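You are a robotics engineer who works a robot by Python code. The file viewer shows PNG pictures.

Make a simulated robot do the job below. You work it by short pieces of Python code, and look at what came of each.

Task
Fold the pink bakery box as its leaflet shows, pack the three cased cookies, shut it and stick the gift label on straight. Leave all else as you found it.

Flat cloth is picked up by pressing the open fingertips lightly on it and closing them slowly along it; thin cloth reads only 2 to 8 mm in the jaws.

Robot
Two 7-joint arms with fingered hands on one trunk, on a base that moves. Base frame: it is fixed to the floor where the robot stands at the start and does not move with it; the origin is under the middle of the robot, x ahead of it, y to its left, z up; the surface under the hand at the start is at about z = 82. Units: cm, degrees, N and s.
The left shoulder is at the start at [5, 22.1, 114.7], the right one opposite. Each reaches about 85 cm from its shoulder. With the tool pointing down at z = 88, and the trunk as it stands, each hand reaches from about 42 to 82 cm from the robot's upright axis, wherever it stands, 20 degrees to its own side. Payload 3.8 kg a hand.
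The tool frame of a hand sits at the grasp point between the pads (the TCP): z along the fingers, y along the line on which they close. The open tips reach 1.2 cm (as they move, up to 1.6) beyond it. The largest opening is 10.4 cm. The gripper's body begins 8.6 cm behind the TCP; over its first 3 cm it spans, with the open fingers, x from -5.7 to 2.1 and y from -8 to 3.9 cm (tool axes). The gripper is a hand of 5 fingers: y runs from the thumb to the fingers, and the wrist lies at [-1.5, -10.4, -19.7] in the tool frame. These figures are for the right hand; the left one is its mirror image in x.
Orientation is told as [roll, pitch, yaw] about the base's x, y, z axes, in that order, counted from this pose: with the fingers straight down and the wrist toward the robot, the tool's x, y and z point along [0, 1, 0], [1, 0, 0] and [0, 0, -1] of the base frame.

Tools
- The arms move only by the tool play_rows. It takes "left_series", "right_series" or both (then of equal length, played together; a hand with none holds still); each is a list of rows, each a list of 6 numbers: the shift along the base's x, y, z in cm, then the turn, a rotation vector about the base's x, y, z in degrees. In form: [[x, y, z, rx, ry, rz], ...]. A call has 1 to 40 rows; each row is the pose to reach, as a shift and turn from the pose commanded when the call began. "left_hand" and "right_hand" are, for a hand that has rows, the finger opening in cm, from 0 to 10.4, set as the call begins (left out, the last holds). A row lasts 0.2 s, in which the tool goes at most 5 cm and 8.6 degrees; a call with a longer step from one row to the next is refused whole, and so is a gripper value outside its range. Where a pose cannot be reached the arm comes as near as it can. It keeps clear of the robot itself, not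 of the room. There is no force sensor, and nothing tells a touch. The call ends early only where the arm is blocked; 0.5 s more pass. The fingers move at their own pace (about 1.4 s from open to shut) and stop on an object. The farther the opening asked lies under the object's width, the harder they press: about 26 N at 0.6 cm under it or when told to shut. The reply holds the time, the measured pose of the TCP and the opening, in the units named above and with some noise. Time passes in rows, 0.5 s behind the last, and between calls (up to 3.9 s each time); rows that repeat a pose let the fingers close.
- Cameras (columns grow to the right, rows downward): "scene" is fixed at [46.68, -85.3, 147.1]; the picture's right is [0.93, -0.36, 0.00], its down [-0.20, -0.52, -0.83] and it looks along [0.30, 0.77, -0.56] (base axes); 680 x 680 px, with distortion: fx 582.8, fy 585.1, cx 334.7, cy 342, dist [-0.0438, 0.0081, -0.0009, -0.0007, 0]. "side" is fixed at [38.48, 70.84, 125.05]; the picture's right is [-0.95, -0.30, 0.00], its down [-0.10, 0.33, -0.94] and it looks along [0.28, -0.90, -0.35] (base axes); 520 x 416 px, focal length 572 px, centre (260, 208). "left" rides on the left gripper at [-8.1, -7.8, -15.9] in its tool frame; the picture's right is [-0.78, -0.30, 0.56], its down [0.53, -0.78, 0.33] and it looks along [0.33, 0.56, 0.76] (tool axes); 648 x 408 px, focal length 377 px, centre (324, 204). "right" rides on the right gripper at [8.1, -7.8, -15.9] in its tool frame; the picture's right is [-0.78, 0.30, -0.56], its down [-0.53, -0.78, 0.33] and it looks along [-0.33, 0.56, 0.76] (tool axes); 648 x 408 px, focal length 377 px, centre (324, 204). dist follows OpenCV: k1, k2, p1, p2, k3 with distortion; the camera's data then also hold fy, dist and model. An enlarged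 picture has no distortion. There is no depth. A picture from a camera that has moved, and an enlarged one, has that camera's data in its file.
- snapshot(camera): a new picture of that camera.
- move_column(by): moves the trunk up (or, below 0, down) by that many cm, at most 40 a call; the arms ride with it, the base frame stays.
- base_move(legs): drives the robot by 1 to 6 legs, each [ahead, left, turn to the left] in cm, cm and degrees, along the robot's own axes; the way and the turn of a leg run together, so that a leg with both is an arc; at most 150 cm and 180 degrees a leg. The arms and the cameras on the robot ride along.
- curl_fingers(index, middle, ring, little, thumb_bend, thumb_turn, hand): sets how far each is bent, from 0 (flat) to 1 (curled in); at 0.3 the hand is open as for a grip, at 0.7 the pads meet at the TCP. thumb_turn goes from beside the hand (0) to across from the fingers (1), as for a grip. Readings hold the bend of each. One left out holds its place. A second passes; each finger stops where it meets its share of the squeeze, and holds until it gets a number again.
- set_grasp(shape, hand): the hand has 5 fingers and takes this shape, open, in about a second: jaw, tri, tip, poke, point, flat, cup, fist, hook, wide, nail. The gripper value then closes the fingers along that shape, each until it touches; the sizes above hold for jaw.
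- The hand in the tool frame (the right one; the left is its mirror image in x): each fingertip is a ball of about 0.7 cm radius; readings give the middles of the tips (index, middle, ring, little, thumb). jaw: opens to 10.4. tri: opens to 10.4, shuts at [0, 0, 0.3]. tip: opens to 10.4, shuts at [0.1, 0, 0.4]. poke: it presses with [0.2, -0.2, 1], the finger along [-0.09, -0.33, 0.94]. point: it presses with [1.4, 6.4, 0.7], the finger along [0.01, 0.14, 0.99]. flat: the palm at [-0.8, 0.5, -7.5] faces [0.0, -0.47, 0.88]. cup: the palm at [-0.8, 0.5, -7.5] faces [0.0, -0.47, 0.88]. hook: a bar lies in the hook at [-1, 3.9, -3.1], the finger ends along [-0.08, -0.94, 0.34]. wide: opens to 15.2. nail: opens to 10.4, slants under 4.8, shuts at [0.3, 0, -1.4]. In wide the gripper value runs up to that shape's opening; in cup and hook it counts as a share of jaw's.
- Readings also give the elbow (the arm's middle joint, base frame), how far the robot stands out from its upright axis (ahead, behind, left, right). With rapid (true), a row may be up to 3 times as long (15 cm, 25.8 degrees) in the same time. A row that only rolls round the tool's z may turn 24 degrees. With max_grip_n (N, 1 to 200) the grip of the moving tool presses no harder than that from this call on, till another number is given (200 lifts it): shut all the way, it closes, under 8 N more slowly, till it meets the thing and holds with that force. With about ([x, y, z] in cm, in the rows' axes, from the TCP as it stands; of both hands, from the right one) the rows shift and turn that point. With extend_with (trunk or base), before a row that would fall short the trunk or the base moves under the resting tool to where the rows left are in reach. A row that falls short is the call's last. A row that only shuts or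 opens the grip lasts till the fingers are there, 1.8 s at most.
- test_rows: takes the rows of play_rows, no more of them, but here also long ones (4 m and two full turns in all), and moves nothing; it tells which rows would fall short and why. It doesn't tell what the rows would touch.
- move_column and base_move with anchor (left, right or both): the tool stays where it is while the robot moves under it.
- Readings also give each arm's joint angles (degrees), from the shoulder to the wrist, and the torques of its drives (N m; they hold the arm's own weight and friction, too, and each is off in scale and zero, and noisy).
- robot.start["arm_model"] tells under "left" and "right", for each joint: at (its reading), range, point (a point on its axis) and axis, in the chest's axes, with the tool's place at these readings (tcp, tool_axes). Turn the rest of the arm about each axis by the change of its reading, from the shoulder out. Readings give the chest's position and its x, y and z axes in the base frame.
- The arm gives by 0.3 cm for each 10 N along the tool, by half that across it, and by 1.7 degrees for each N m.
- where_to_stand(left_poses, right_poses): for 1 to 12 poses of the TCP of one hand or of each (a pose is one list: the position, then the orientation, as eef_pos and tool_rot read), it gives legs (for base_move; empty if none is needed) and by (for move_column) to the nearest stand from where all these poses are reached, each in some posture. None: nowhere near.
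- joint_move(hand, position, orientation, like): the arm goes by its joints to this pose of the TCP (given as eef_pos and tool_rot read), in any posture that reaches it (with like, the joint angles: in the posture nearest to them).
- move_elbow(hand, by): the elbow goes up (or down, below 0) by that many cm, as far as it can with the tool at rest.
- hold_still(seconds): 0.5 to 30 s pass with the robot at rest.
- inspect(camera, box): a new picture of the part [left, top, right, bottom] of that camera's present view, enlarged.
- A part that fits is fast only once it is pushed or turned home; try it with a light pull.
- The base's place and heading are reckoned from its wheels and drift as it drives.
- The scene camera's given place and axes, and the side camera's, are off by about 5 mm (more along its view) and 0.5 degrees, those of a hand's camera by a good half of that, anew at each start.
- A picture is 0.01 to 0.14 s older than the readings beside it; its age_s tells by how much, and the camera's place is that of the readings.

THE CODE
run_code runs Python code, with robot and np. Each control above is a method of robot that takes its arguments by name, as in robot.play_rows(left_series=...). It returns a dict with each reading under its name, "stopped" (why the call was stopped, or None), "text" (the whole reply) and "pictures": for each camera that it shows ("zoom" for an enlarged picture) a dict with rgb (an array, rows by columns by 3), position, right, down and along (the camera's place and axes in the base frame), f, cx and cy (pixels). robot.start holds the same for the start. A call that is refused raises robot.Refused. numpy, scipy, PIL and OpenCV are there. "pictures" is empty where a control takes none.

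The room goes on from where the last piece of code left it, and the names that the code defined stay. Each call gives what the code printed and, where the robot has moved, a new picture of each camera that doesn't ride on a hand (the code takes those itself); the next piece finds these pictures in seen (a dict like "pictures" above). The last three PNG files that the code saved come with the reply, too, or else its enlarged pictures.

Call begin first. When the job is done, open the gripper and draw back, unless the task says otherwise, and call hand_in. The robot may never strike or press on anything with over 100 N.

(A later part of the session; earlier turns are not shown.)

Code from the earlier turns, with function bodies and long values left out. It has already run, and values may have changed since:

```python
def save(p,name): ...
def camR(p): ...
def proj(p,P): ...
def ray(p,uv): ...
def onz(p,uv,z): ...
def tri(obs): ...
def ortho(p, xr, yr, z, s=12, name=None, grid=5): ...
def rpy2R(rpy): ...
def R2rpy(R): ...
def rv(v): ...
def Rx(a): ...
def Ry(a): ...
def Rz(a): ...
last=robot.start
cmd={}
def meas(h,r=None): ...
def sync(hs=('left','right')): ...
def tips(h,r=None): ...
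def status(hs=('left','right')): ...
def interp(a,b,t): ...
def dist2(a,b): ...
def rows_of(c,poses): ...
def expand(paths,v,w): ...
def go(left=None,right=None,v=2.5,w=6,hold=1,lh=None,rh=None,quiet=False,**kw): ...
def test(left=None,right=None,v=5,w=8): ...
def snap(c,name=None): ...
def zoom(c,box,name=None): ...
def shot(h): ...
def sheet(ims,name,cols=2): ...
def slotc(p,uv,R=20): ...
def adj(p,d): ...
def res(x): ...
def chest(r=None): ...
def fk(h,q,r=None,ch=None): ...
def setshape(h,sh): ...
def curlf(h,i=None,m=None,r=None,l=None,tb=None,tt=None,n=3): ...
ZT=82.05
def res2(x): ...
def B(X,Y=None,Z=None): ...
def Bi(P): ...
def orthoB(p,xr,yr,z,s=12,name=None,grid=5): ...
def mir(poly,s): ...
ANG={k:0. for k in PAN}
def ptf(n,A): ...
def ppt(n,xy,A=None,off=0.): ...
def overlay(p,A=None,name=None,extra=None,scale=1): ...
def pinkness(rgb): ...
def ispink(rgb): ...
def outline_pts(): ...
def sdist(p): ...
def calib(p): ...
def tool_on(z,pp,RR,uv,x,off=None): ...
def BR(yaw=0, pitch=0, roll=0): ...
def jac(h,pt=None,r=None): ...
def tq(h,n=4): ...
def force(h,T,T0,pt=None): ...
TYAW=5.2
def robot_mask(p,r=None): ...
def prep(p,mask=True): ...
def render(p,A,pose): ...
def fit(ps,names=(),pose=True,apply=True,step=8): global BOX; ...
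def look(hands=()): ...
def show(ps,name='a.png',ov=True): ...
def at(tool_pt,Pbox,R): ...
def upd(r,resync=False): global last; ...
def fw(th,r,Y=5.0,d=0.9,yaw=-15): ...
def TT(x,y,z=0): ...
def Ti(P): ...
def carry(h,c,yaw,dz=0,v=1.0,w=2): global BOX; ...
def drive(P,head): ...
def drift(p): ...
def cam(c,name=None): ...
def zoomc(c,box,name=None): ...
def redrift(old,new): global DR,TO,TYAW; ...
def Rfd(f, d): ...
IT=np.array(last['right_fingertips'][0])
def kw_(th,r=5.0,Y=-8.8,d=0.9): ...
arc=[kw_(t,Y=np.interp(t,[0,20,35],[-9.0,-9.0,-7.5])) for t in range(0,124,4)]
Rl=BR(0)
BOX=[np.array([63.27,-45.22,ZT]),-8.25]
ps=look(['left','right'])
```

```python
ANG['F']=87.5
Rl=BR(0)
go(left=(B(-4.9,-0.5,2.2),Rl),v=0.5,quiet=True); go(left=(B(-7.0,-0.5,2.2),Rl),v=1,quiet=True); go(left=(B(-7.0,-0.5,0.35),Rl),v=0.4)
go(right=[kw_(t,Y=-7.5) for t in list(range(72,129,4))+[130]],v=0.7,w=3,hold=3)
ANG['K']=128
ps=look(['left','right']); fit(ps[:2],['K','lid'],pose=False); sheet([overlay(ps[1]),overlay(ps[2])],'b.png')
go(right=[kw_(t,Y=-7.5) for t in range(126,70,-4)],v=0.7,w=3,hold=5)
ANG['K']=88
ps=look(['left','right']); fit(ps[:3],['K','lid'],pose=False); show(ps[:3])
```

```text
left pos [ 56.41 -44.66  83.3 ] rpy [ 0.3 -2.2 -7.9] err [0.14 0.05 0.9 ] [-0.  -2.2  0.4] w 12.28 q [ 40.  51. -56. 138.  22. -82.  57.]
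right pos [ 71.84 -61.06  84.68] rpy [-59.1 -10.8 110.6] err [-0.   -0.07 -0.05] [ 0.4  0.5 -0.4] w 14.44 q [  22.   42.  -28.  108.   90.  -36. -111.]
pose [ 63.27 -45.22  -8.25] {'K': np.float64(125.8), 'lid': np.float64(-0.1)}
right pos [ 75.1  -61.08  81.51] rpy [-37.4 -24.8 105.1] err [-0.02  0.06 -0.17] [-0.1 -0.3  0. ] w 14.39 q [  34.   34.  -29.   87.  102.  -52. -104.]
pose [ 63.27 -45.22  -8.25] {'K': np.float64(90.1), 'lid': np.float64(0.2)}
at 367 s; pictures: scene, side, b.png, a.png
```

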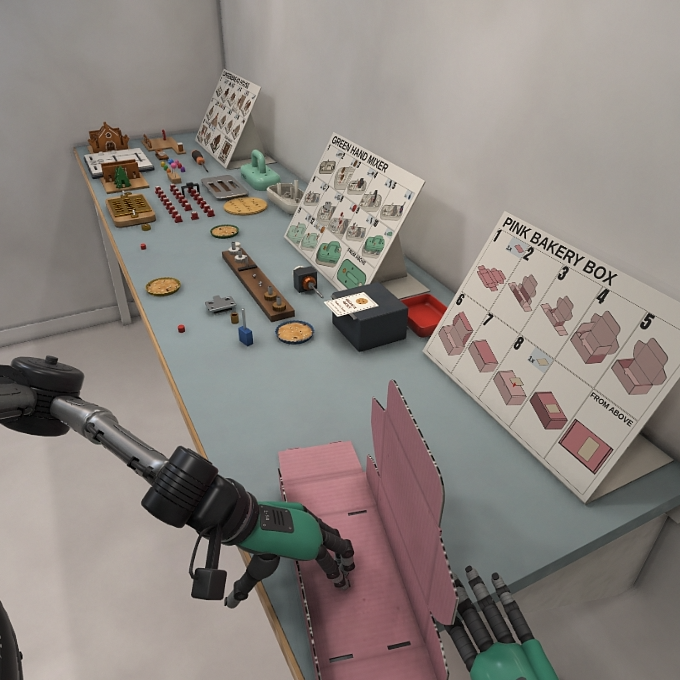

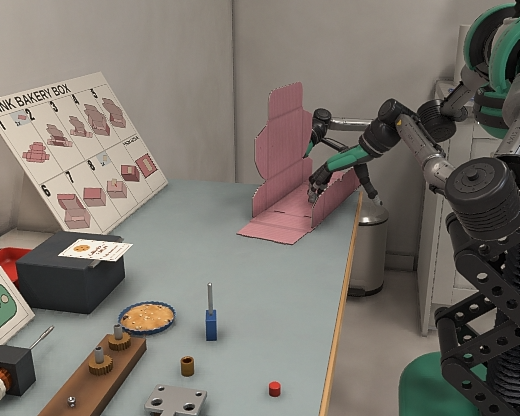

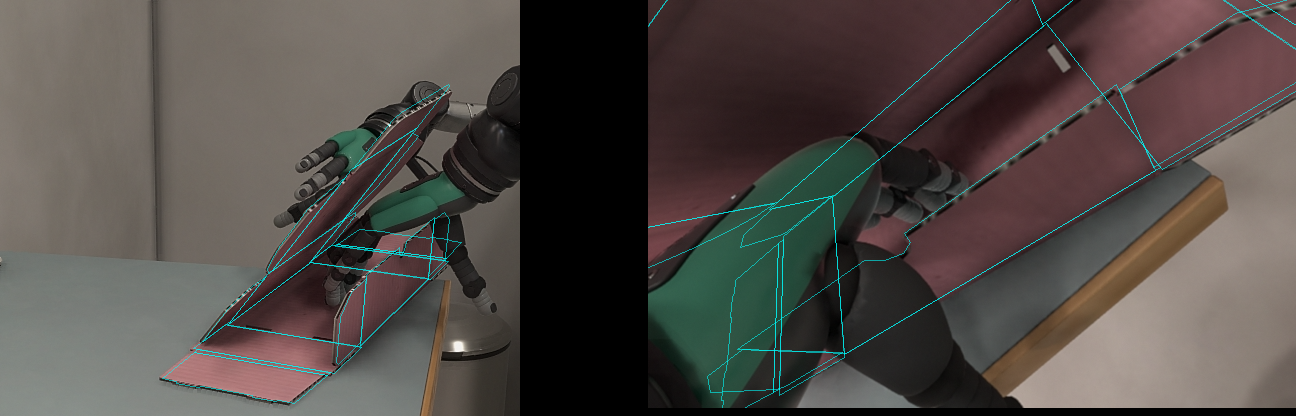

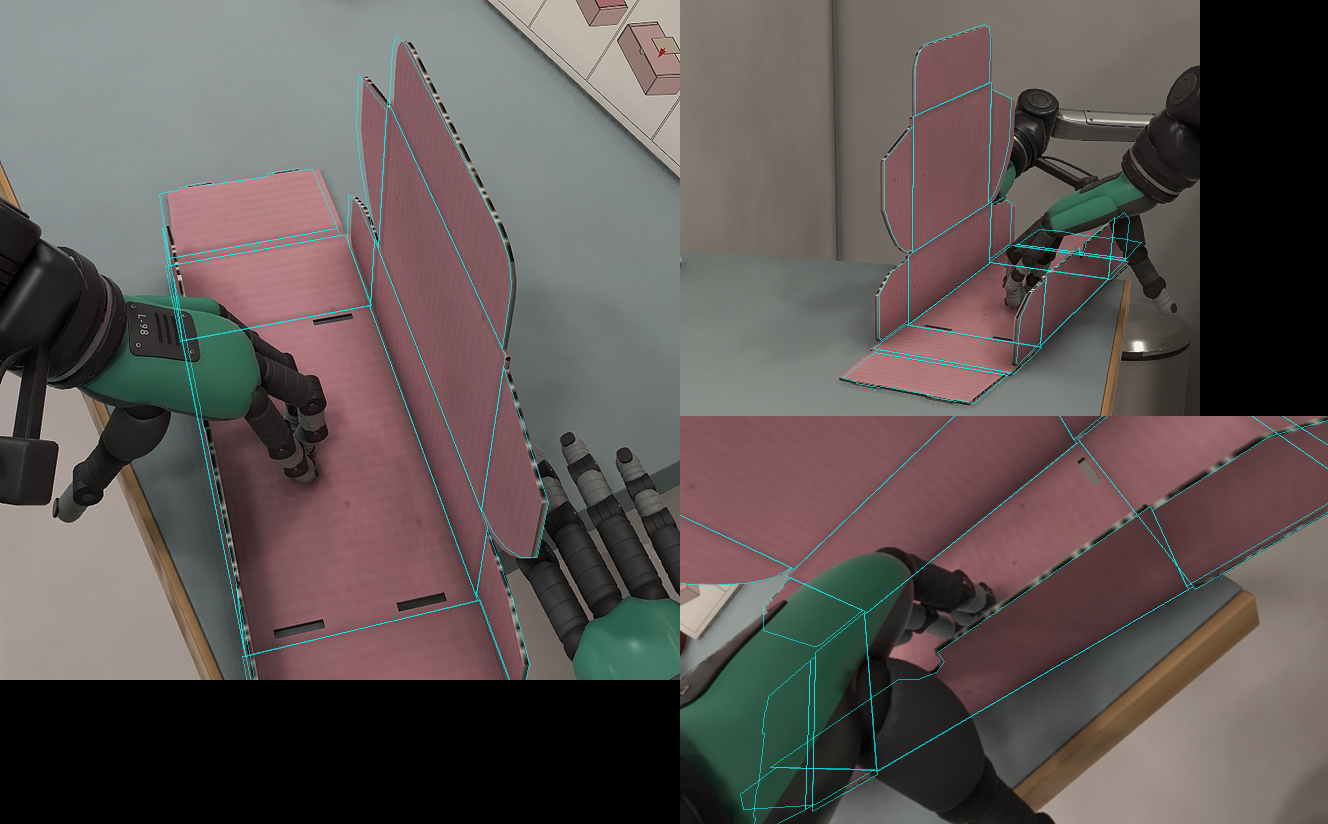

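```python
ANG['F']=88.5; ANG['K']=90; ANG['lid']=0
go(right=[at(IT,[11,-22,5],cmd['right'][1]),at(IT,[10,-24,14],BR(88,0))],quiet=True)
curlf('right',0,1,1,1,1.0,0.58,n=6)
IT=np.array(last['right_fingertips'][0])
def earp(w,sg,phi,r=4.6,Z=3.3,d=0.9):
    # w=+1 back, -1 front ; sg=+1 left,-1 right
    t=np.radians(phi); e=np.array([-w*np.sin(t),sg*np.cos(t),0]); n=np.array([-w*np.cos(t),-sg*np.sin(t),0])
    return np.array([6.4*w,10.05*sg,Z])+r*e-d*n
Re=BR(90,0)
pre=[at(IT,[9,-19,6],Re),at(IT,earp(1,-1,-15),Re)]
arc=[at(IT,earp(1,-1,t),Re) for t in range(-8,113,8)]
print(test(right=pre+arc))
go(right=pre,v=1.5,quiet=True); go(right=arc,v=0.7,hold=3); print(Bi(tips('right'))[0])
ANG['KeR']=110
ps=look(['left','right']); fit(ps[2:],['KeR'],pose=False); sheet([overlay(ps[2]),overlay(ps[3])],'b.png')
go(right=[at(IT,earp(1,-1,t),Re) for t in range(104,50,-8)]+[at(IT,[3,-17,5],Re)],v=0.7,hold=3)
ANG['KeR']=80
ps=look(['left','right']); fit(ps,['KeR'],pose=False); show(ps)
```

```text
right [0.0, 0.97, 0.93, 0.72, 1.0, 0.81] [[1.23, 9.66, -2.57], [-0.96, -1.31, -5.21], [-2.34, -2.07, -5.01], [-3.63, 0.21, -1.19], [2.36, 3.57, -3.76]]
every row is in reach
right fingertips at the last pose, as now bent (base frame): [[63.8, -54.5, 85.1], [64.4, -65.7, 87.8], [65.6, -66.6, 87.6], [67.2, -64.6, 83.8], [61.7, -60.4, 86.3]]
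right pos [ 63.55 -64.33  82.62] rpy [-0.1  0.  81.8] err [-0.02 -0.05 -0.16] [-0.  -0.1  0. ] w 4.53 q [ 44.  48. -44. 110.  78. -70. -34.]
[ 1.577 -9.473  2.798]
pose [ 63.27 -45.22  -8.25] {'KeR': np.float64(110.0)}
right pos [ 63.7  -72.28  84.28] rpy [-0.1  0.1 81.8] err [ 0.07 -0.07 -0.2 ] [-0.1 -0.1  0.1] w 4.73 q [ 40.  59. -36. 111.  90. -70. -43.]
pose [ 63.27 -45.22  -8.25] {'KeR': np.float64(63.9)}
at 389 s; pictures: scene, side, b.png, a.png
```

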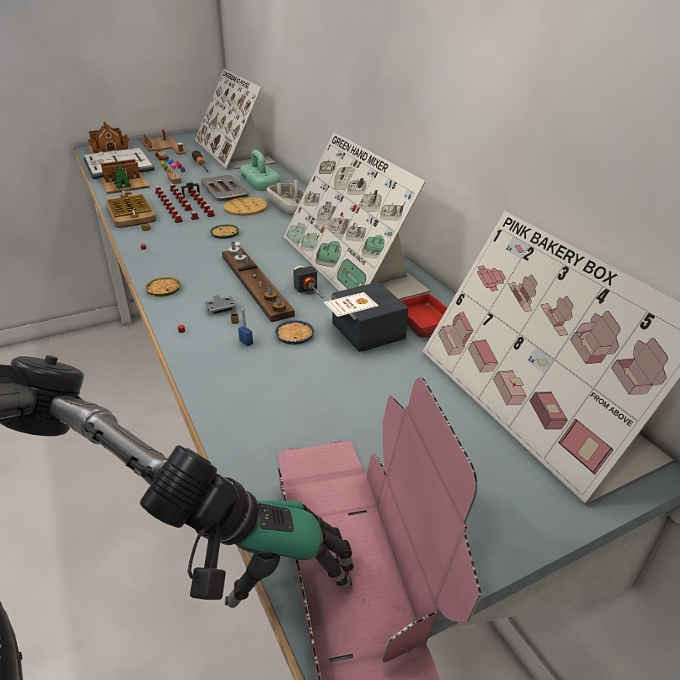

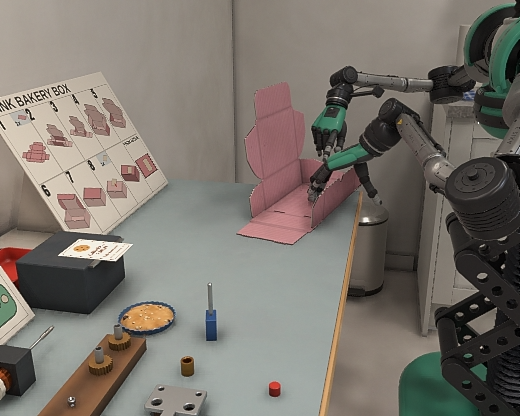

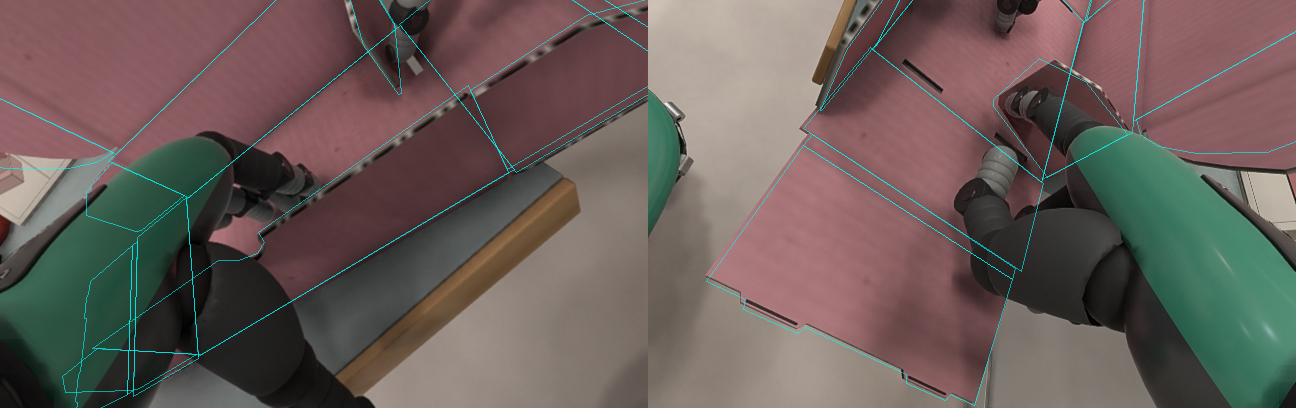

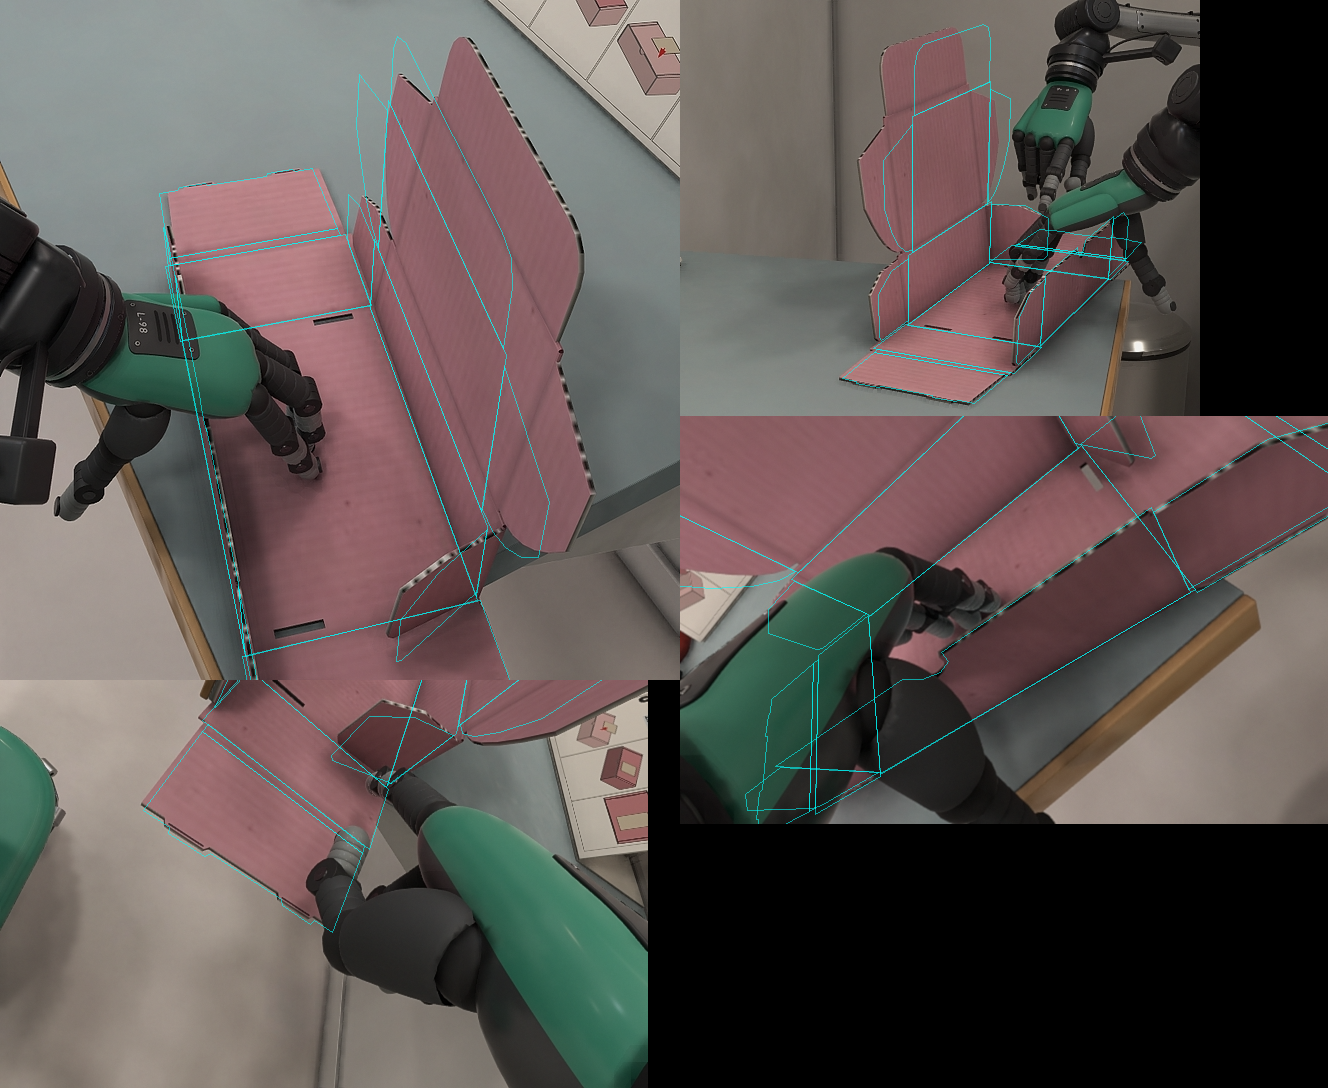

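```python
ANG['K']=82; ANG['KeR']=70
fit(ps,['K','lid','KeR','F'],pose=False)
upd(robot.hold_still(seconds=15))
ps=look(['left','right']); fit(ps,['K','lid','KeR','F'],pose=False); show(ps[:2]+ps[3:])
```

```text
pose [ 63.27 -45.22  -8.25] {'K': np.float64(84.3), 'lid': np.float64(-2.8), 'KeR': np.float64(78.0), 'F': np.float64(85.2)}
pose [ 63.27 -45.22  -8.25] {'K': np.float64(84.0), 'lid': np.float64(-2.5), 'KeR': np.float64(77.3), 'F': np.float64(85.4)}
at 404 s; pictures: scene, side, a.png
```

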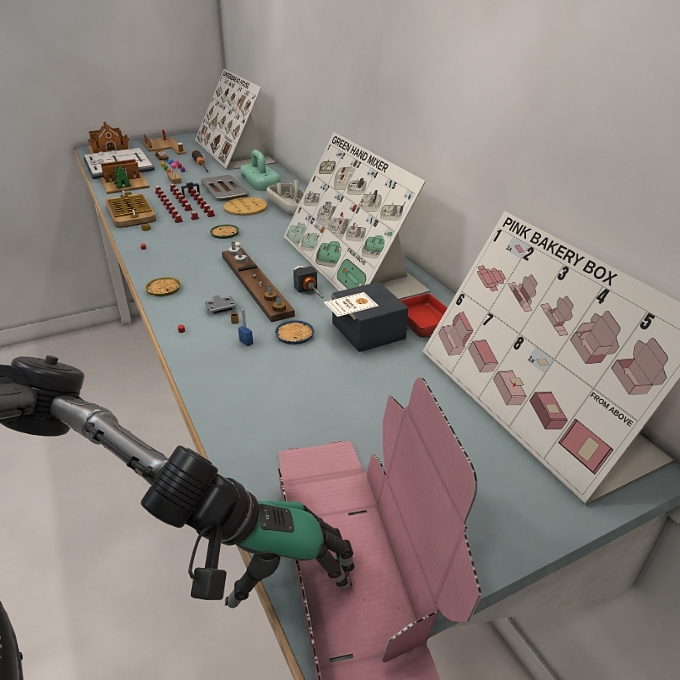

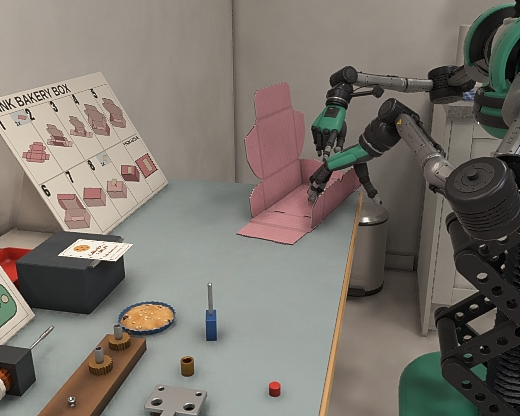

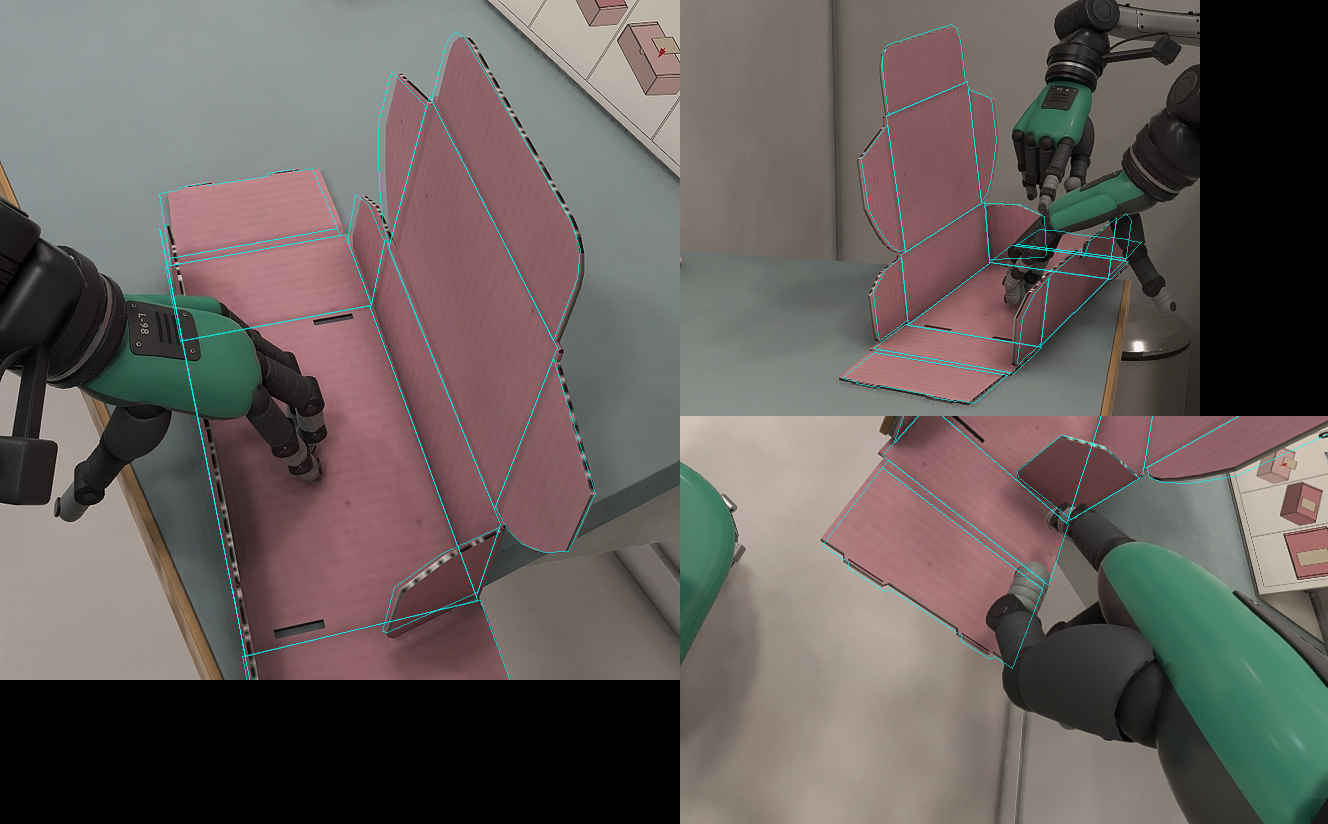

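```python
ANG['F']=87; ANG['K']=83.5; ANG['lid']=-1.5
go(right=at(IT,[3,-20,8],Re),quiet=True)
curlf('right',0,1,1,1,1.0,0.58,n=4)
IT=np.array(last['right_fingertips'][0])
go(right=[at(IT,earp(1,-1,55,Z=3.6),Re)],v=1.5,quiet=True)
go(right=[at(IT,earp(1,-1,t,Z=3.6),Re) for t in list(range(64,121,8))+[123]],v=0.7,hold=3)
go(right=[at(IT,earp(1,-1,t,Z=3.6),Re) for t in range(112,60,-8)]+[at(IT,[1,-18.5,4],Re)],v=0.7,quiet=True)
pre=[at(IT,[-8.6,-18.5,4],Re),at(IT,earp(-1,-1,-15,Z=3.6),Re)]
arc=[at(IT,earp(-1,-1,t,Z=3.6),Re) for t in range(-8,113,8)]+[at(IT,earp(-1,-1,116,Z=3.6),Re)]
print(test(right=pre+arc))
go(right=pre,v=1.2); print(Bi(tips('right')))
ANG['KeR']=85
ps=look(['left','right']); fit(ps,['KeR'],pose=False); sheet([overlay(ps[2]),overlay(ps[3])],'a.png')
```

```text
right [0.0, 1.0, 1.0, 0.71, 1.0, 0.84] [[1.21, 9.6, -2.53], [-0.97, -0.6, -5.78], [-2.52, -0.87, -6.28], [-3.53, 0.15, -1.12], [1.92, 3.62, -3.66]]
right pos [ 63.96 -63.49  82.97] rpy [-0.1  0.  81.8] err [ 0.03 -0.09 -0.15] [-0.  -0.1  0. ] w 4.54 q [ 46.  46. -45. 109.  78. -70. -33.]
every row is in reach
right fingertips at the last pose, as now bent (base frame): [[60.2, -53.7, 85.4], [60.9, -64.2, 88.7], [62.2, -64.6, 89.2], [63.6, -63.7, 84.1], [58.5, -59.5, 86.6]]
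right pos [ 52.75 -67.89  83.03] rpy [-0.1  0.1 81.8] err [ 0.08 -0.1  -0.09] [-0.1 -0.1  0.1] w 4.71 q [ 27.  68. -36. 134.  80. -59. -27.]
[[ -8.351 -14.282   3.431]
 [ -6.198 -24.534   6.763]
 [ -4.708 -24.822   7.276]
 [ -3.59  -23.82    2.126]
 [ -9.088 -20.32    4.63 ]]
pose [ 63.27 -45.22  -8.25] {'KeR': np.float64(86.2)}
at 420 s; pictures: scene, side, a.png
```

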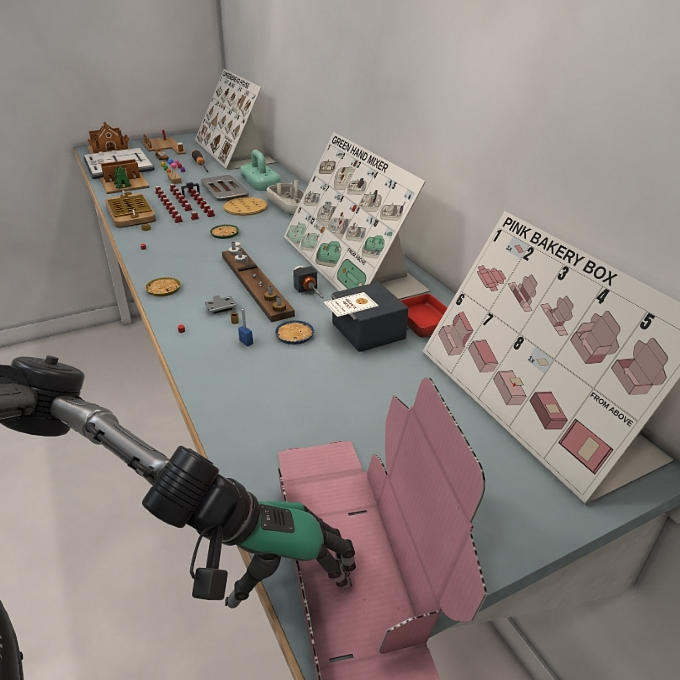

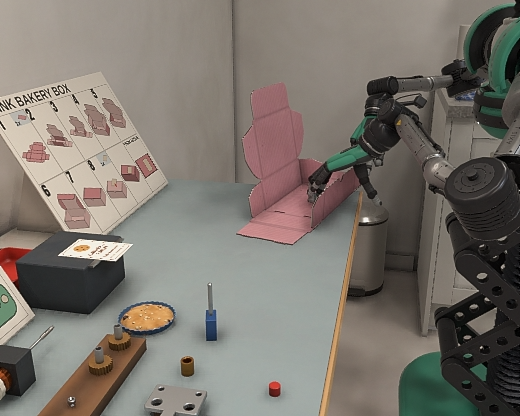

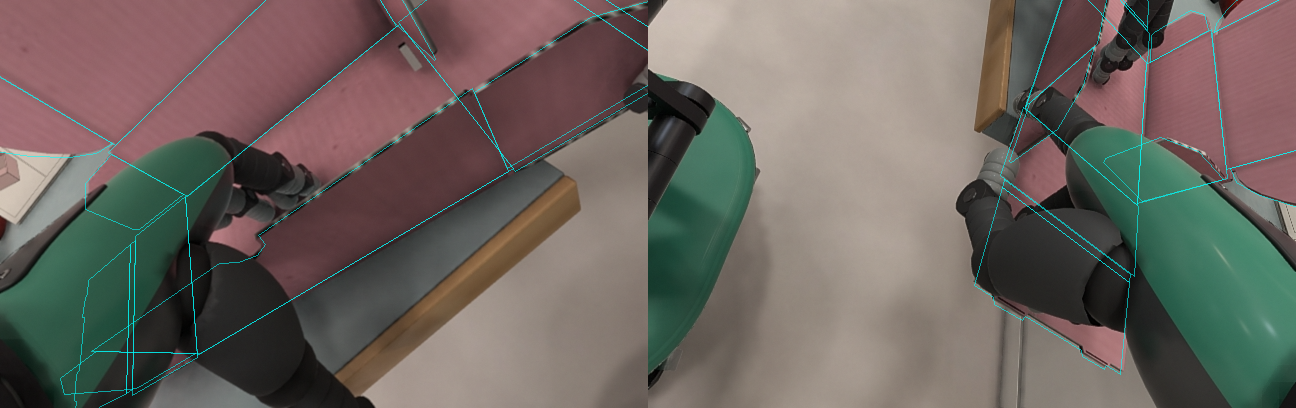

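```python
go(right=arc,v=0.7,hold=3)
go(right=[at(IT,earp(-1,-1,t,Z=3.6),Re) for t in range(108,50,-8)]+[at(IT,[-3,-18,6],Re)],v=0.7,hold=5,quiet=True)
ANG['FeR']=82
ps=look(['left','right']); fit(ps,['FeR','KeR','K','lid','F'],pose=False); show(ps)
```

```text
right pos [ 60.02 -63.4   82.77] rpy [ 0.   0.1 81.7] err [ 0.05 -0.02 -0.35] [-0.1  0.  -0. ] w 4.58 q [ 41.  50. -43. 118.  75. -69. -28.]
pose [ 63.27 -45.22  -8.25] {'FeR': np.float64(83.1), 'KeR': np.float64(86.0), 'K': np.float64(78.2), 'lid': np.float64(2.8), 'F': np.float64(90.6)}
at 429 s; pictures: scene, side, a.png
```

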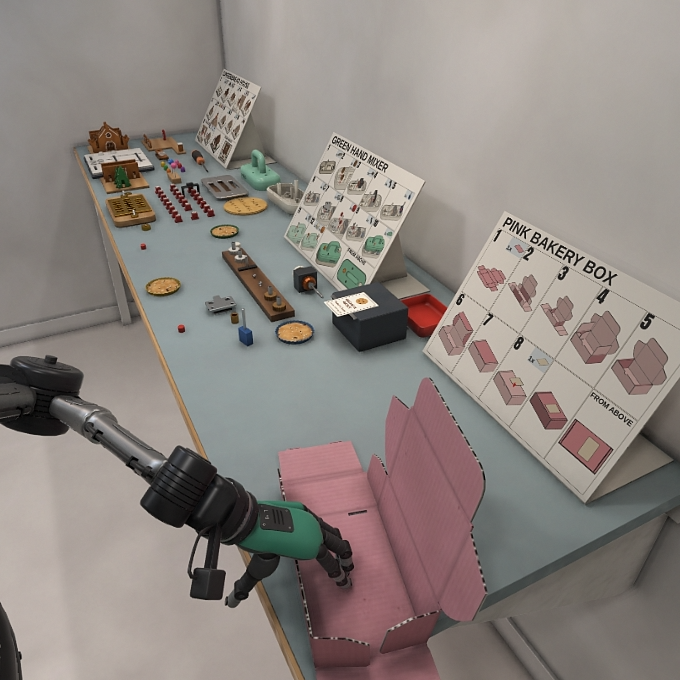

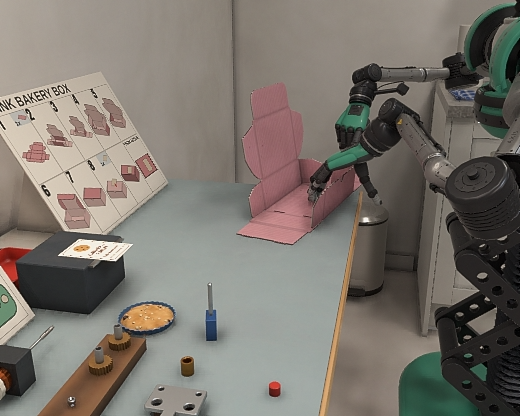

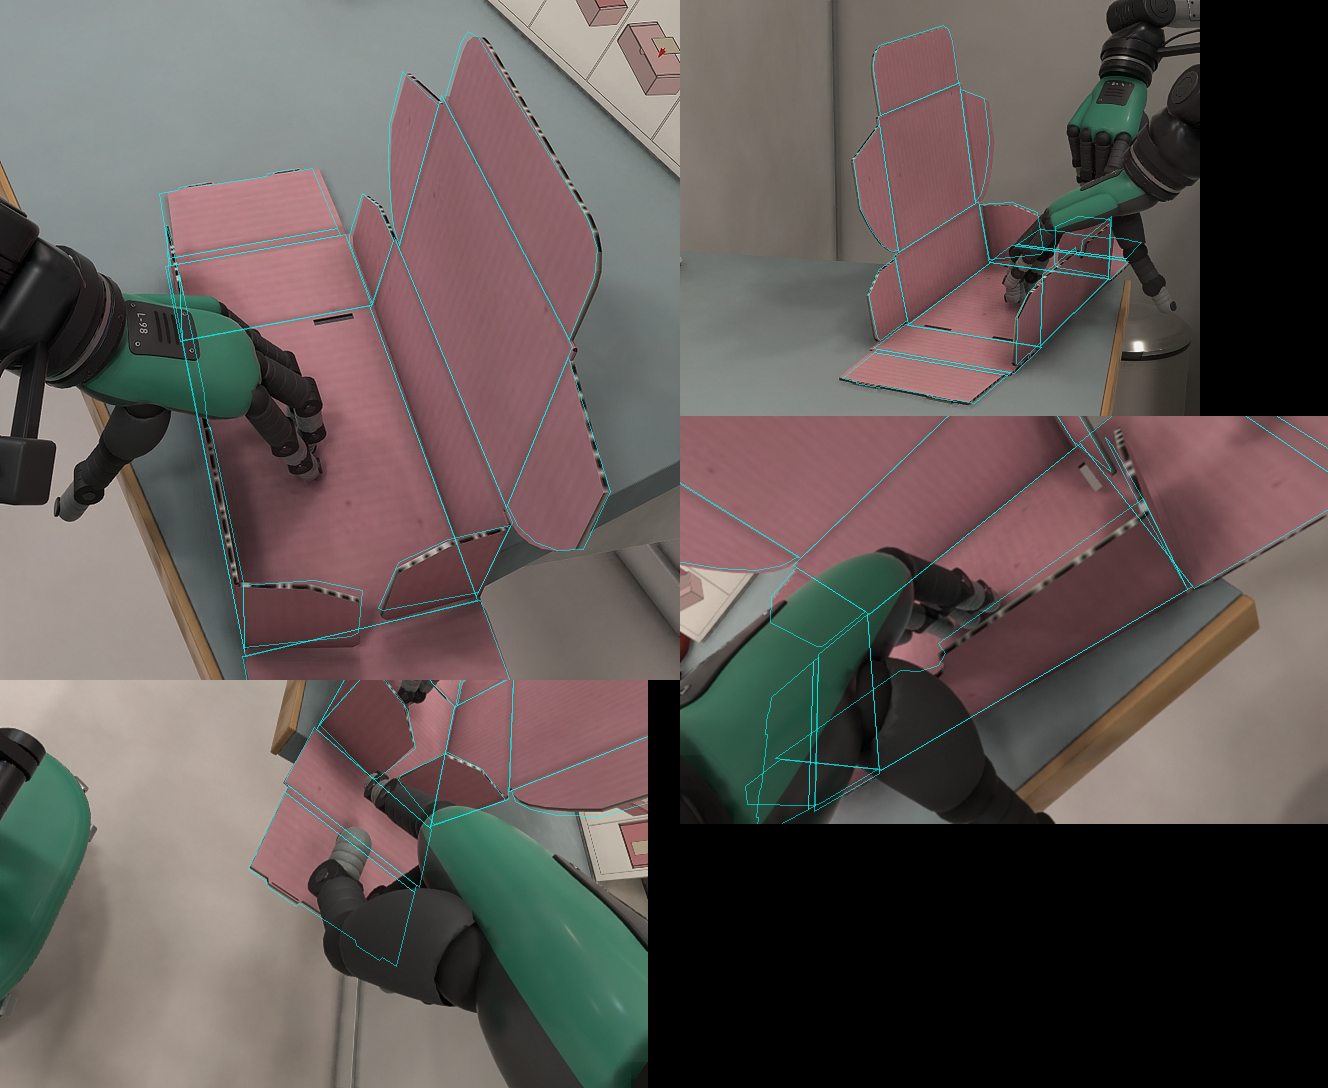

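```python
ANG['F']=87.5; ANG['K']=80; ANG['lid']=0
go(right=at(IT,[-3,-22,16],Re),quiet=True)
go(left=(B(-7.0,-0.5,2.5),Rl),v=0.6,quiet=True)
go(left=[(B(-7.0,-0.5,11),Rl),(B(-6,12,13),BR(-20)),(B(-8,26,13),BR(-55))],v=2)
setshape('right','jaw')
R=BR(0)
go(right=[(B(-6.8,-14,14),BR(30)),(B(-6.8,-1.5,13),R)],rh=5,hold=4,quiet=True)
ps=look(['right']); fit(ps,['F','K']); R=BR(0)
go(right=(B(-6.3,-1.5,4.7),R),v=1.5)
go(right=(None,None),rh=0,hold=8,max_grip_n=12,quiet=True); print(Bi(tips('right')))
carry('right',TT(10.3,13),TYAW+2,v=0.7,w=1.5)
go(right=(None,None),rh=6,hold=6,quiet=True)
go(right=(cmd['right'][0]+[0,0,9],None),quiet=True)
curlf('left',0,1,1,1,1.0,0.58,n=6)
SB=[220,330,570,680]
ps=look(['right','left']); fit(ps,['F','K']); show(ps); print(Ti(BOX[0]))
```

```text
left pos [ 59.26 -18.32  94.91] rpy [ -0.3  -0.2 -63.5] err [ 0.18  0.02 -0.14] [-0.3  0.2 -0.3] w 12.22 q [ 38.  80. -21. 100. 113. -78. -55.]
pose [ 63.33 -45.13  -8.85] {'F': np.float64(88.2), 'K': np.float64(80.2)}
right pos [ 56.95 -45.66  86.6 ] rpy [-0.2  0.  -8.7] err [ 0.08 -0.02 -0.15] [-0.2  0.   0.2] w 4.98 q [  92.    7.  -97.  109.   48. -102.  115.]
[[-5.932 -0.85   4.118]
 [-5.838 -2.619  4.454]
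 [-6.043 -4.239  4.49 ]
 [-6.019 -5.715  5.745]
 [-7.261 -1.453  4.31 ]]
right pos [ 56.89 -44.11  86.6 ] rpy [-0.1 -0.2  6.6] err [ 0.05 -0.13 -0.15] [-0.1 -0.2 -0.1] w 0.0 q [ 93.  10. -98. 112.  45. -92. 103.]
left [0.0, 1.0, 1.0, 1.0, 1.0, 0.81] [[-1.22, 9.64, -2.58], [0.85, -0.71, -5.7], [2.53, -1.03, -6.15], [3.59, -1.01, -6.7], [-2.26, 3.6, -3.62]]
pose [ 63.19 -43.04  -3.65] {'F': np.float64(88.3), 'K': np.float64(81.2)}
[10.464 11.699  0.   ]
at 463 s; pictures: scene, side, a.png
```

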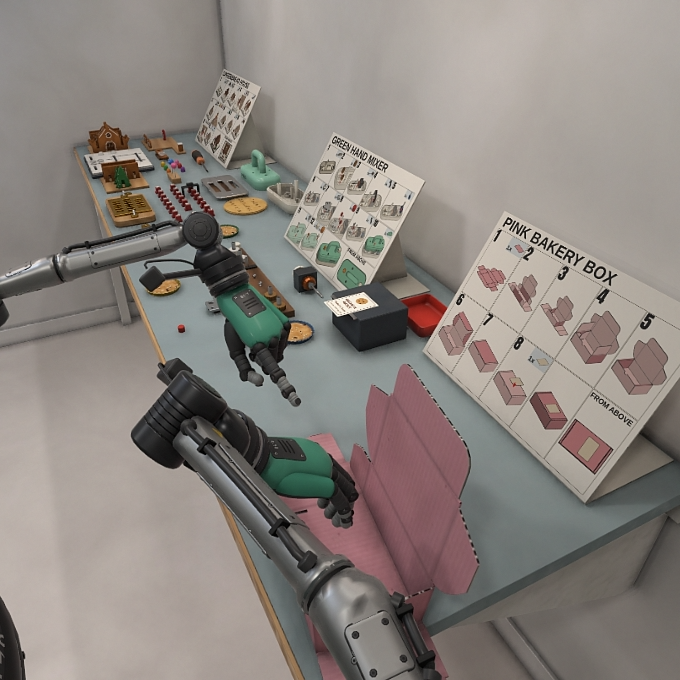

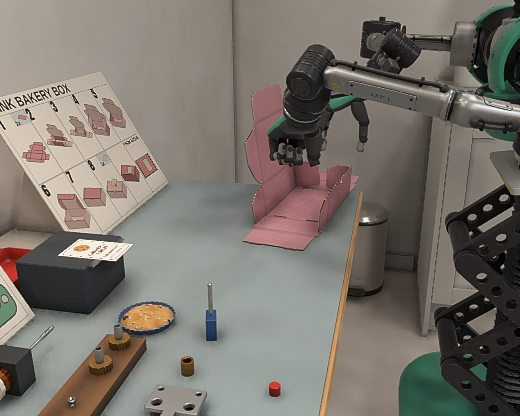

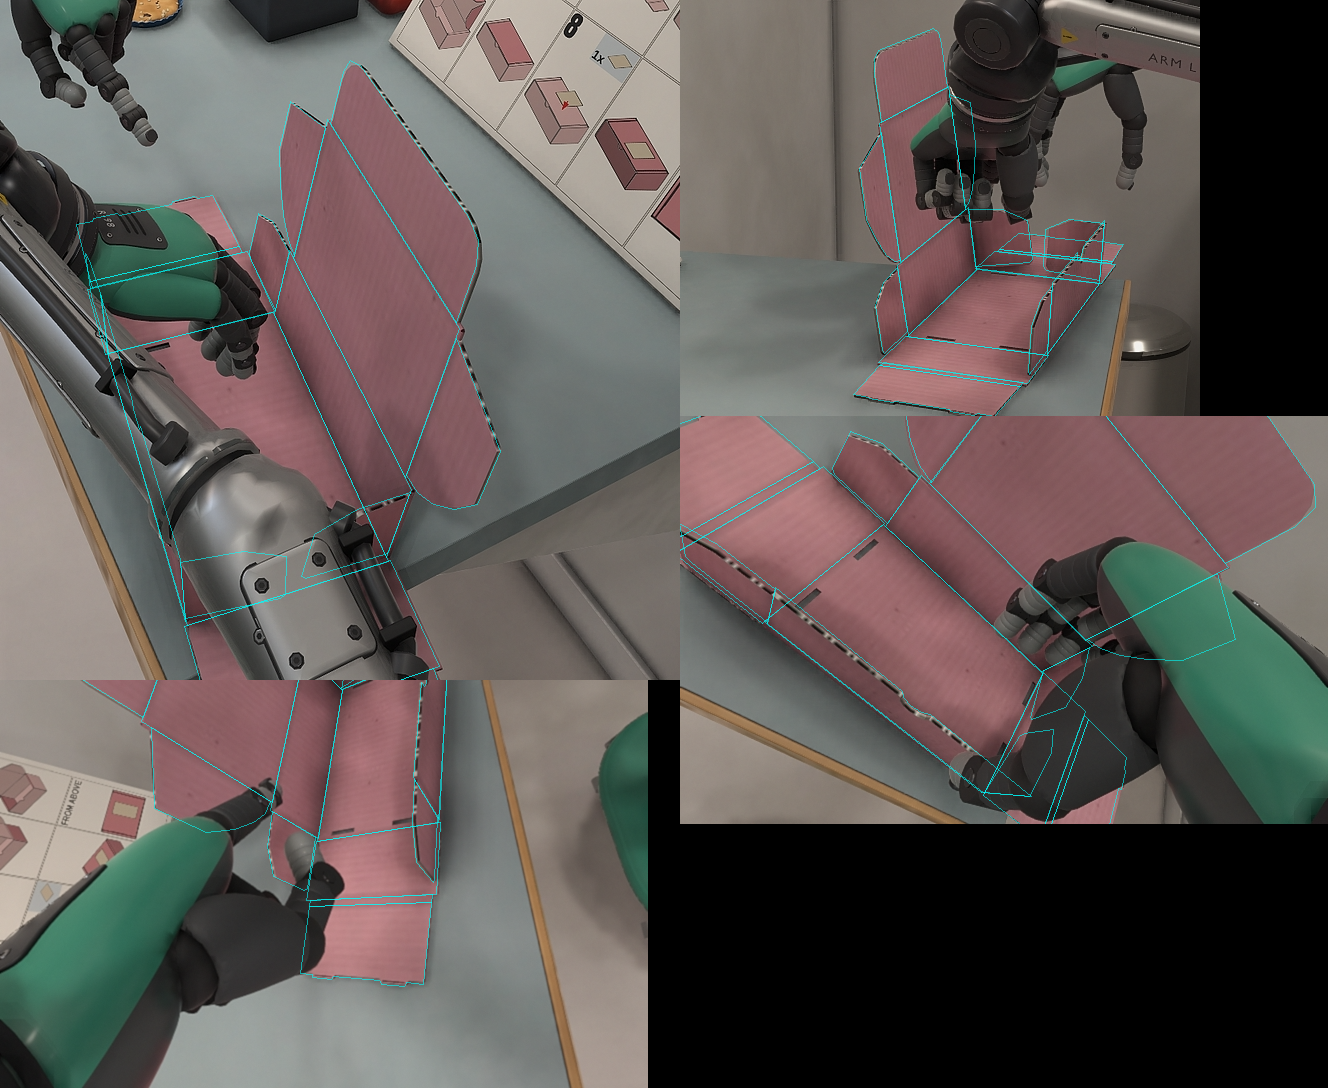

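```python
def recal(names=(),hands=('left','right')):
    old=[BOX[0].copy(),BOX[1]]
    upd(robot.hold_still(seconds=0.6))
    ps=[prep(cam(h)) for h in hands]
    fit(ps,names); redrift(old,BOX); return ps
go(left=(B(-6,24,14),BR(-45)),quiet=True)
drive(TT(-36.5,16),2.0)
print(last['right_elbow'])
upd(robot.move_elbow(hand='right',by=-14),True); print(last['right_elbow'])
go(right=(B(-7,-4,16),BR(10,5)),left=(B(-4,24,14),BR(-55,0)))
ps=recal(); sheet([overlay(p) for p in ps],'a.png')
```

```text
[15.78, -42.78, 1.9]
[51.35, -65.79, 114.37]
[49.02, -63.21, 101.52]
left pos [ 60.7  -18.8   96.03] rpy [  0.    0.1 -58.5] err [-0.03  0.03 -0.02] [0.1 0.1 0.2] w 4.75 q [ 47.  68. -26. 117.  94. -75. -23.]
right pos [ 55.88 -46.55  98.08] rpy [-0.2  4.8  6.2] err [-0.07  0.04  0.03] [-0.2 -0.2 -0.1] w 5.89 q [  88.   40.  -70.  133.   60. -102.   80.]
pose [ 63.21 -43.31  -3.28] {}
drift [ 0.022 -0.273  0.   ] 0.36999673450778925
at 470 s; pictures: scene, side, a.png
```

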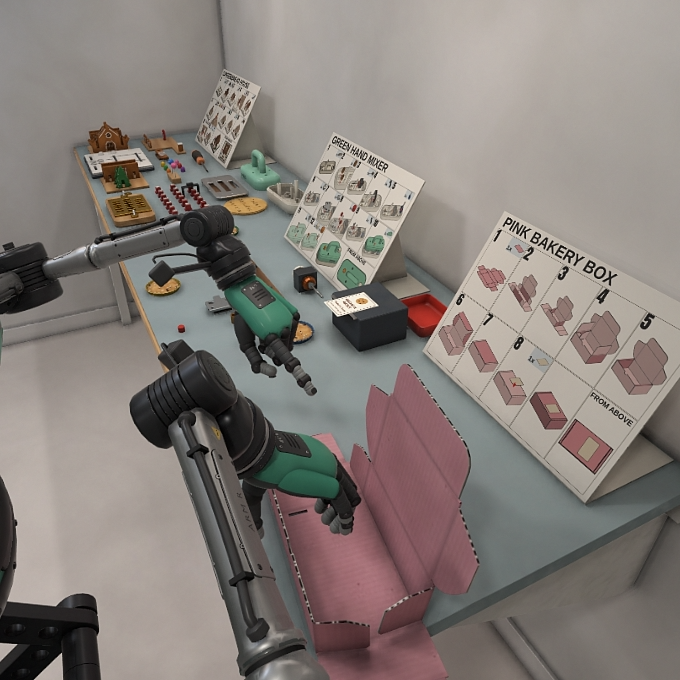

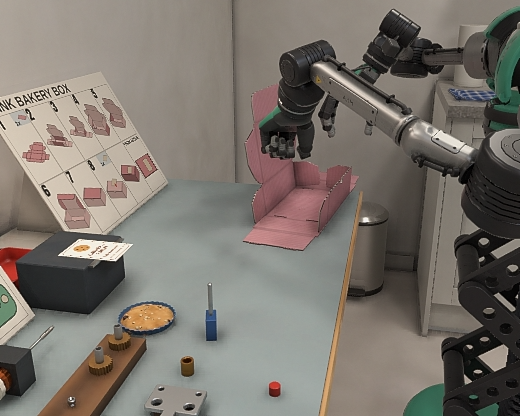

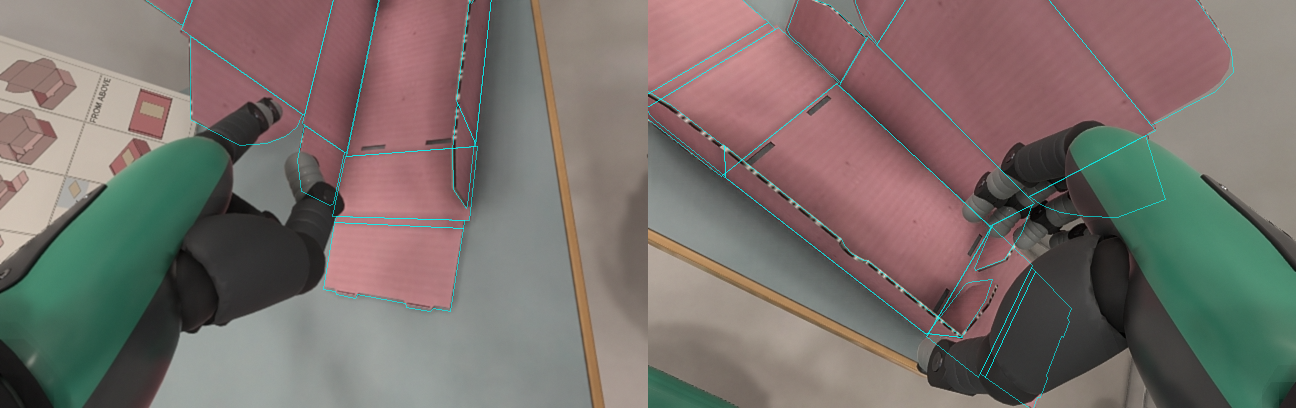

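```python
curlf('right',0.3,0.3,0.3,0.3,0.0,1.0,n=4)
Rl=BR(0)
go(right=[(B(-5.2,0.3,11),Rl),(B(-5.2,0.3,2.4),Rl)],quiet=True); T0=tq('right',2)
go(right=(B(-5.2,0.3,0.6),Rl),v=0.4); print(force('right',tq('right',2),T0,tips('right')[1]),Bi(tips('right'))[:3].ravel())
ITL=np.array(last['left_fingertips'][0])
def earq(n,phi,r=4.6,h=3.2):
    w=1 if n[0]=='K' else -1; sg=1 if n[-1]=='L' else -1
    A=dict(ANG); A[n]=phi; A[n[0]]=(A[n[0]]+90)/2
    return ppt(n,[w*(6.4+h),sg*(10.05+r)],A,off=-0.9)[0]
Re=BR(-85,0)
pre=[at(ITL,[8,21,9],Re),at(ITL,[9.5,18,4],Re),at(ITL,earq('KeL',-20),Re)]
arc=[at(ITL,earq('KeL',t),Re) for t in list(range(-8,121,8))+[125]]
print(test(left=pre+arc))
go(left=pre,v=1.5,quiet=True); go(left=arc,v=0.7,hold=6)
go(left=[at(ITL,earq('KeL',t),Re) for t in range(112,55,-8)]+[at(ITL,[1,18.5,4],Re)],v=0.7,quiet=True)
Re=BR(-90,0)
pre=[at(ITL,[-8.6,18.5,4],Re),at(ITL,earq('FeL',-15),Re)]
arc=[at(ITL,earq('FeL',t),Re) for t in list(range(-8,121,8))+[122]]
go(left=pre,v=1.2,quiet=True); go(left=arc,v=0.7,hold=6)
go(left=[at(ITL,earq('FeL',t),Re) for t in range(112,55,-8)]+[at(ITL,[-3,20,9],Re)],v=0.7,hold=5,quiet=True)
ANG['FeL']=85; ANG['KeL']=85
DB=[190,70,410,260]
ps=look(['left','right']); fit(ps,['FeL','KeL','K','F','FeR','KeR'],pose=False); show(ps)
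```

```text
right [0.3, 0.3, 0.3, 0.3, 0.0, 0.99] [[0.55, 5.87, 0.25], [-1.11, 5.9, 0.37], [-2.68, 5.96, 0.03], [-4.27, 5.74, -1.94], [0.22, -7.97, -0.81]]
right pos [ 58.05 -42.85  83.24] rpy [ 0.1 -1.5 -3.5] err [ 0.01 -0.13  0.59] [ 0.  -1.5 -0.2] w 12.27 q [ 78.  31. -91. 124.  30. -95.  97.]
[-1.332  0.32  10.201] [ 0.726  0.817  1.253  0.719 -0.883  1.126  0.809 -2.412  1.481]
every row is in reach
left fingertips at the last pose, as now bent (base frame): [[66.1, -35.3, 85.7], [67.9, -25.0, 89.0], [69.4, -24.6, 89.5], [70.5, -24.6, 90.0], [64.8, -29.4, 86.9]]
left pos [ 66.92 -25.74  83.33] rpy [  0.3   0.  -88.3] err [-0.05 -0.05 -0.  ] [ 0.  -0.3 -0. ] w 4.73 q [ 53.  40. -41.  88.  87. -83. -60.]
left pos [ 63.38 -25.28  82.92] rpy [  0.4  -0.1 -93.1] err [-0.    0.05 -0.15] [-0.1 -0.4  0.2] w 4.71 q [ 49.  44. -39.  95.  90. -84. -62.]
pose [ 63.21 -43.31  -3.28] {'FeL': np.float64(95.9), 'KeL': np.float64(78.7), 'K': np.float64(75.6), 'F': np.float64(89.6), 'FeR': np.float64(92.2), 'KeR': np.float64(71.3)}
at 510 s; pictures: scene, side, a.png
```

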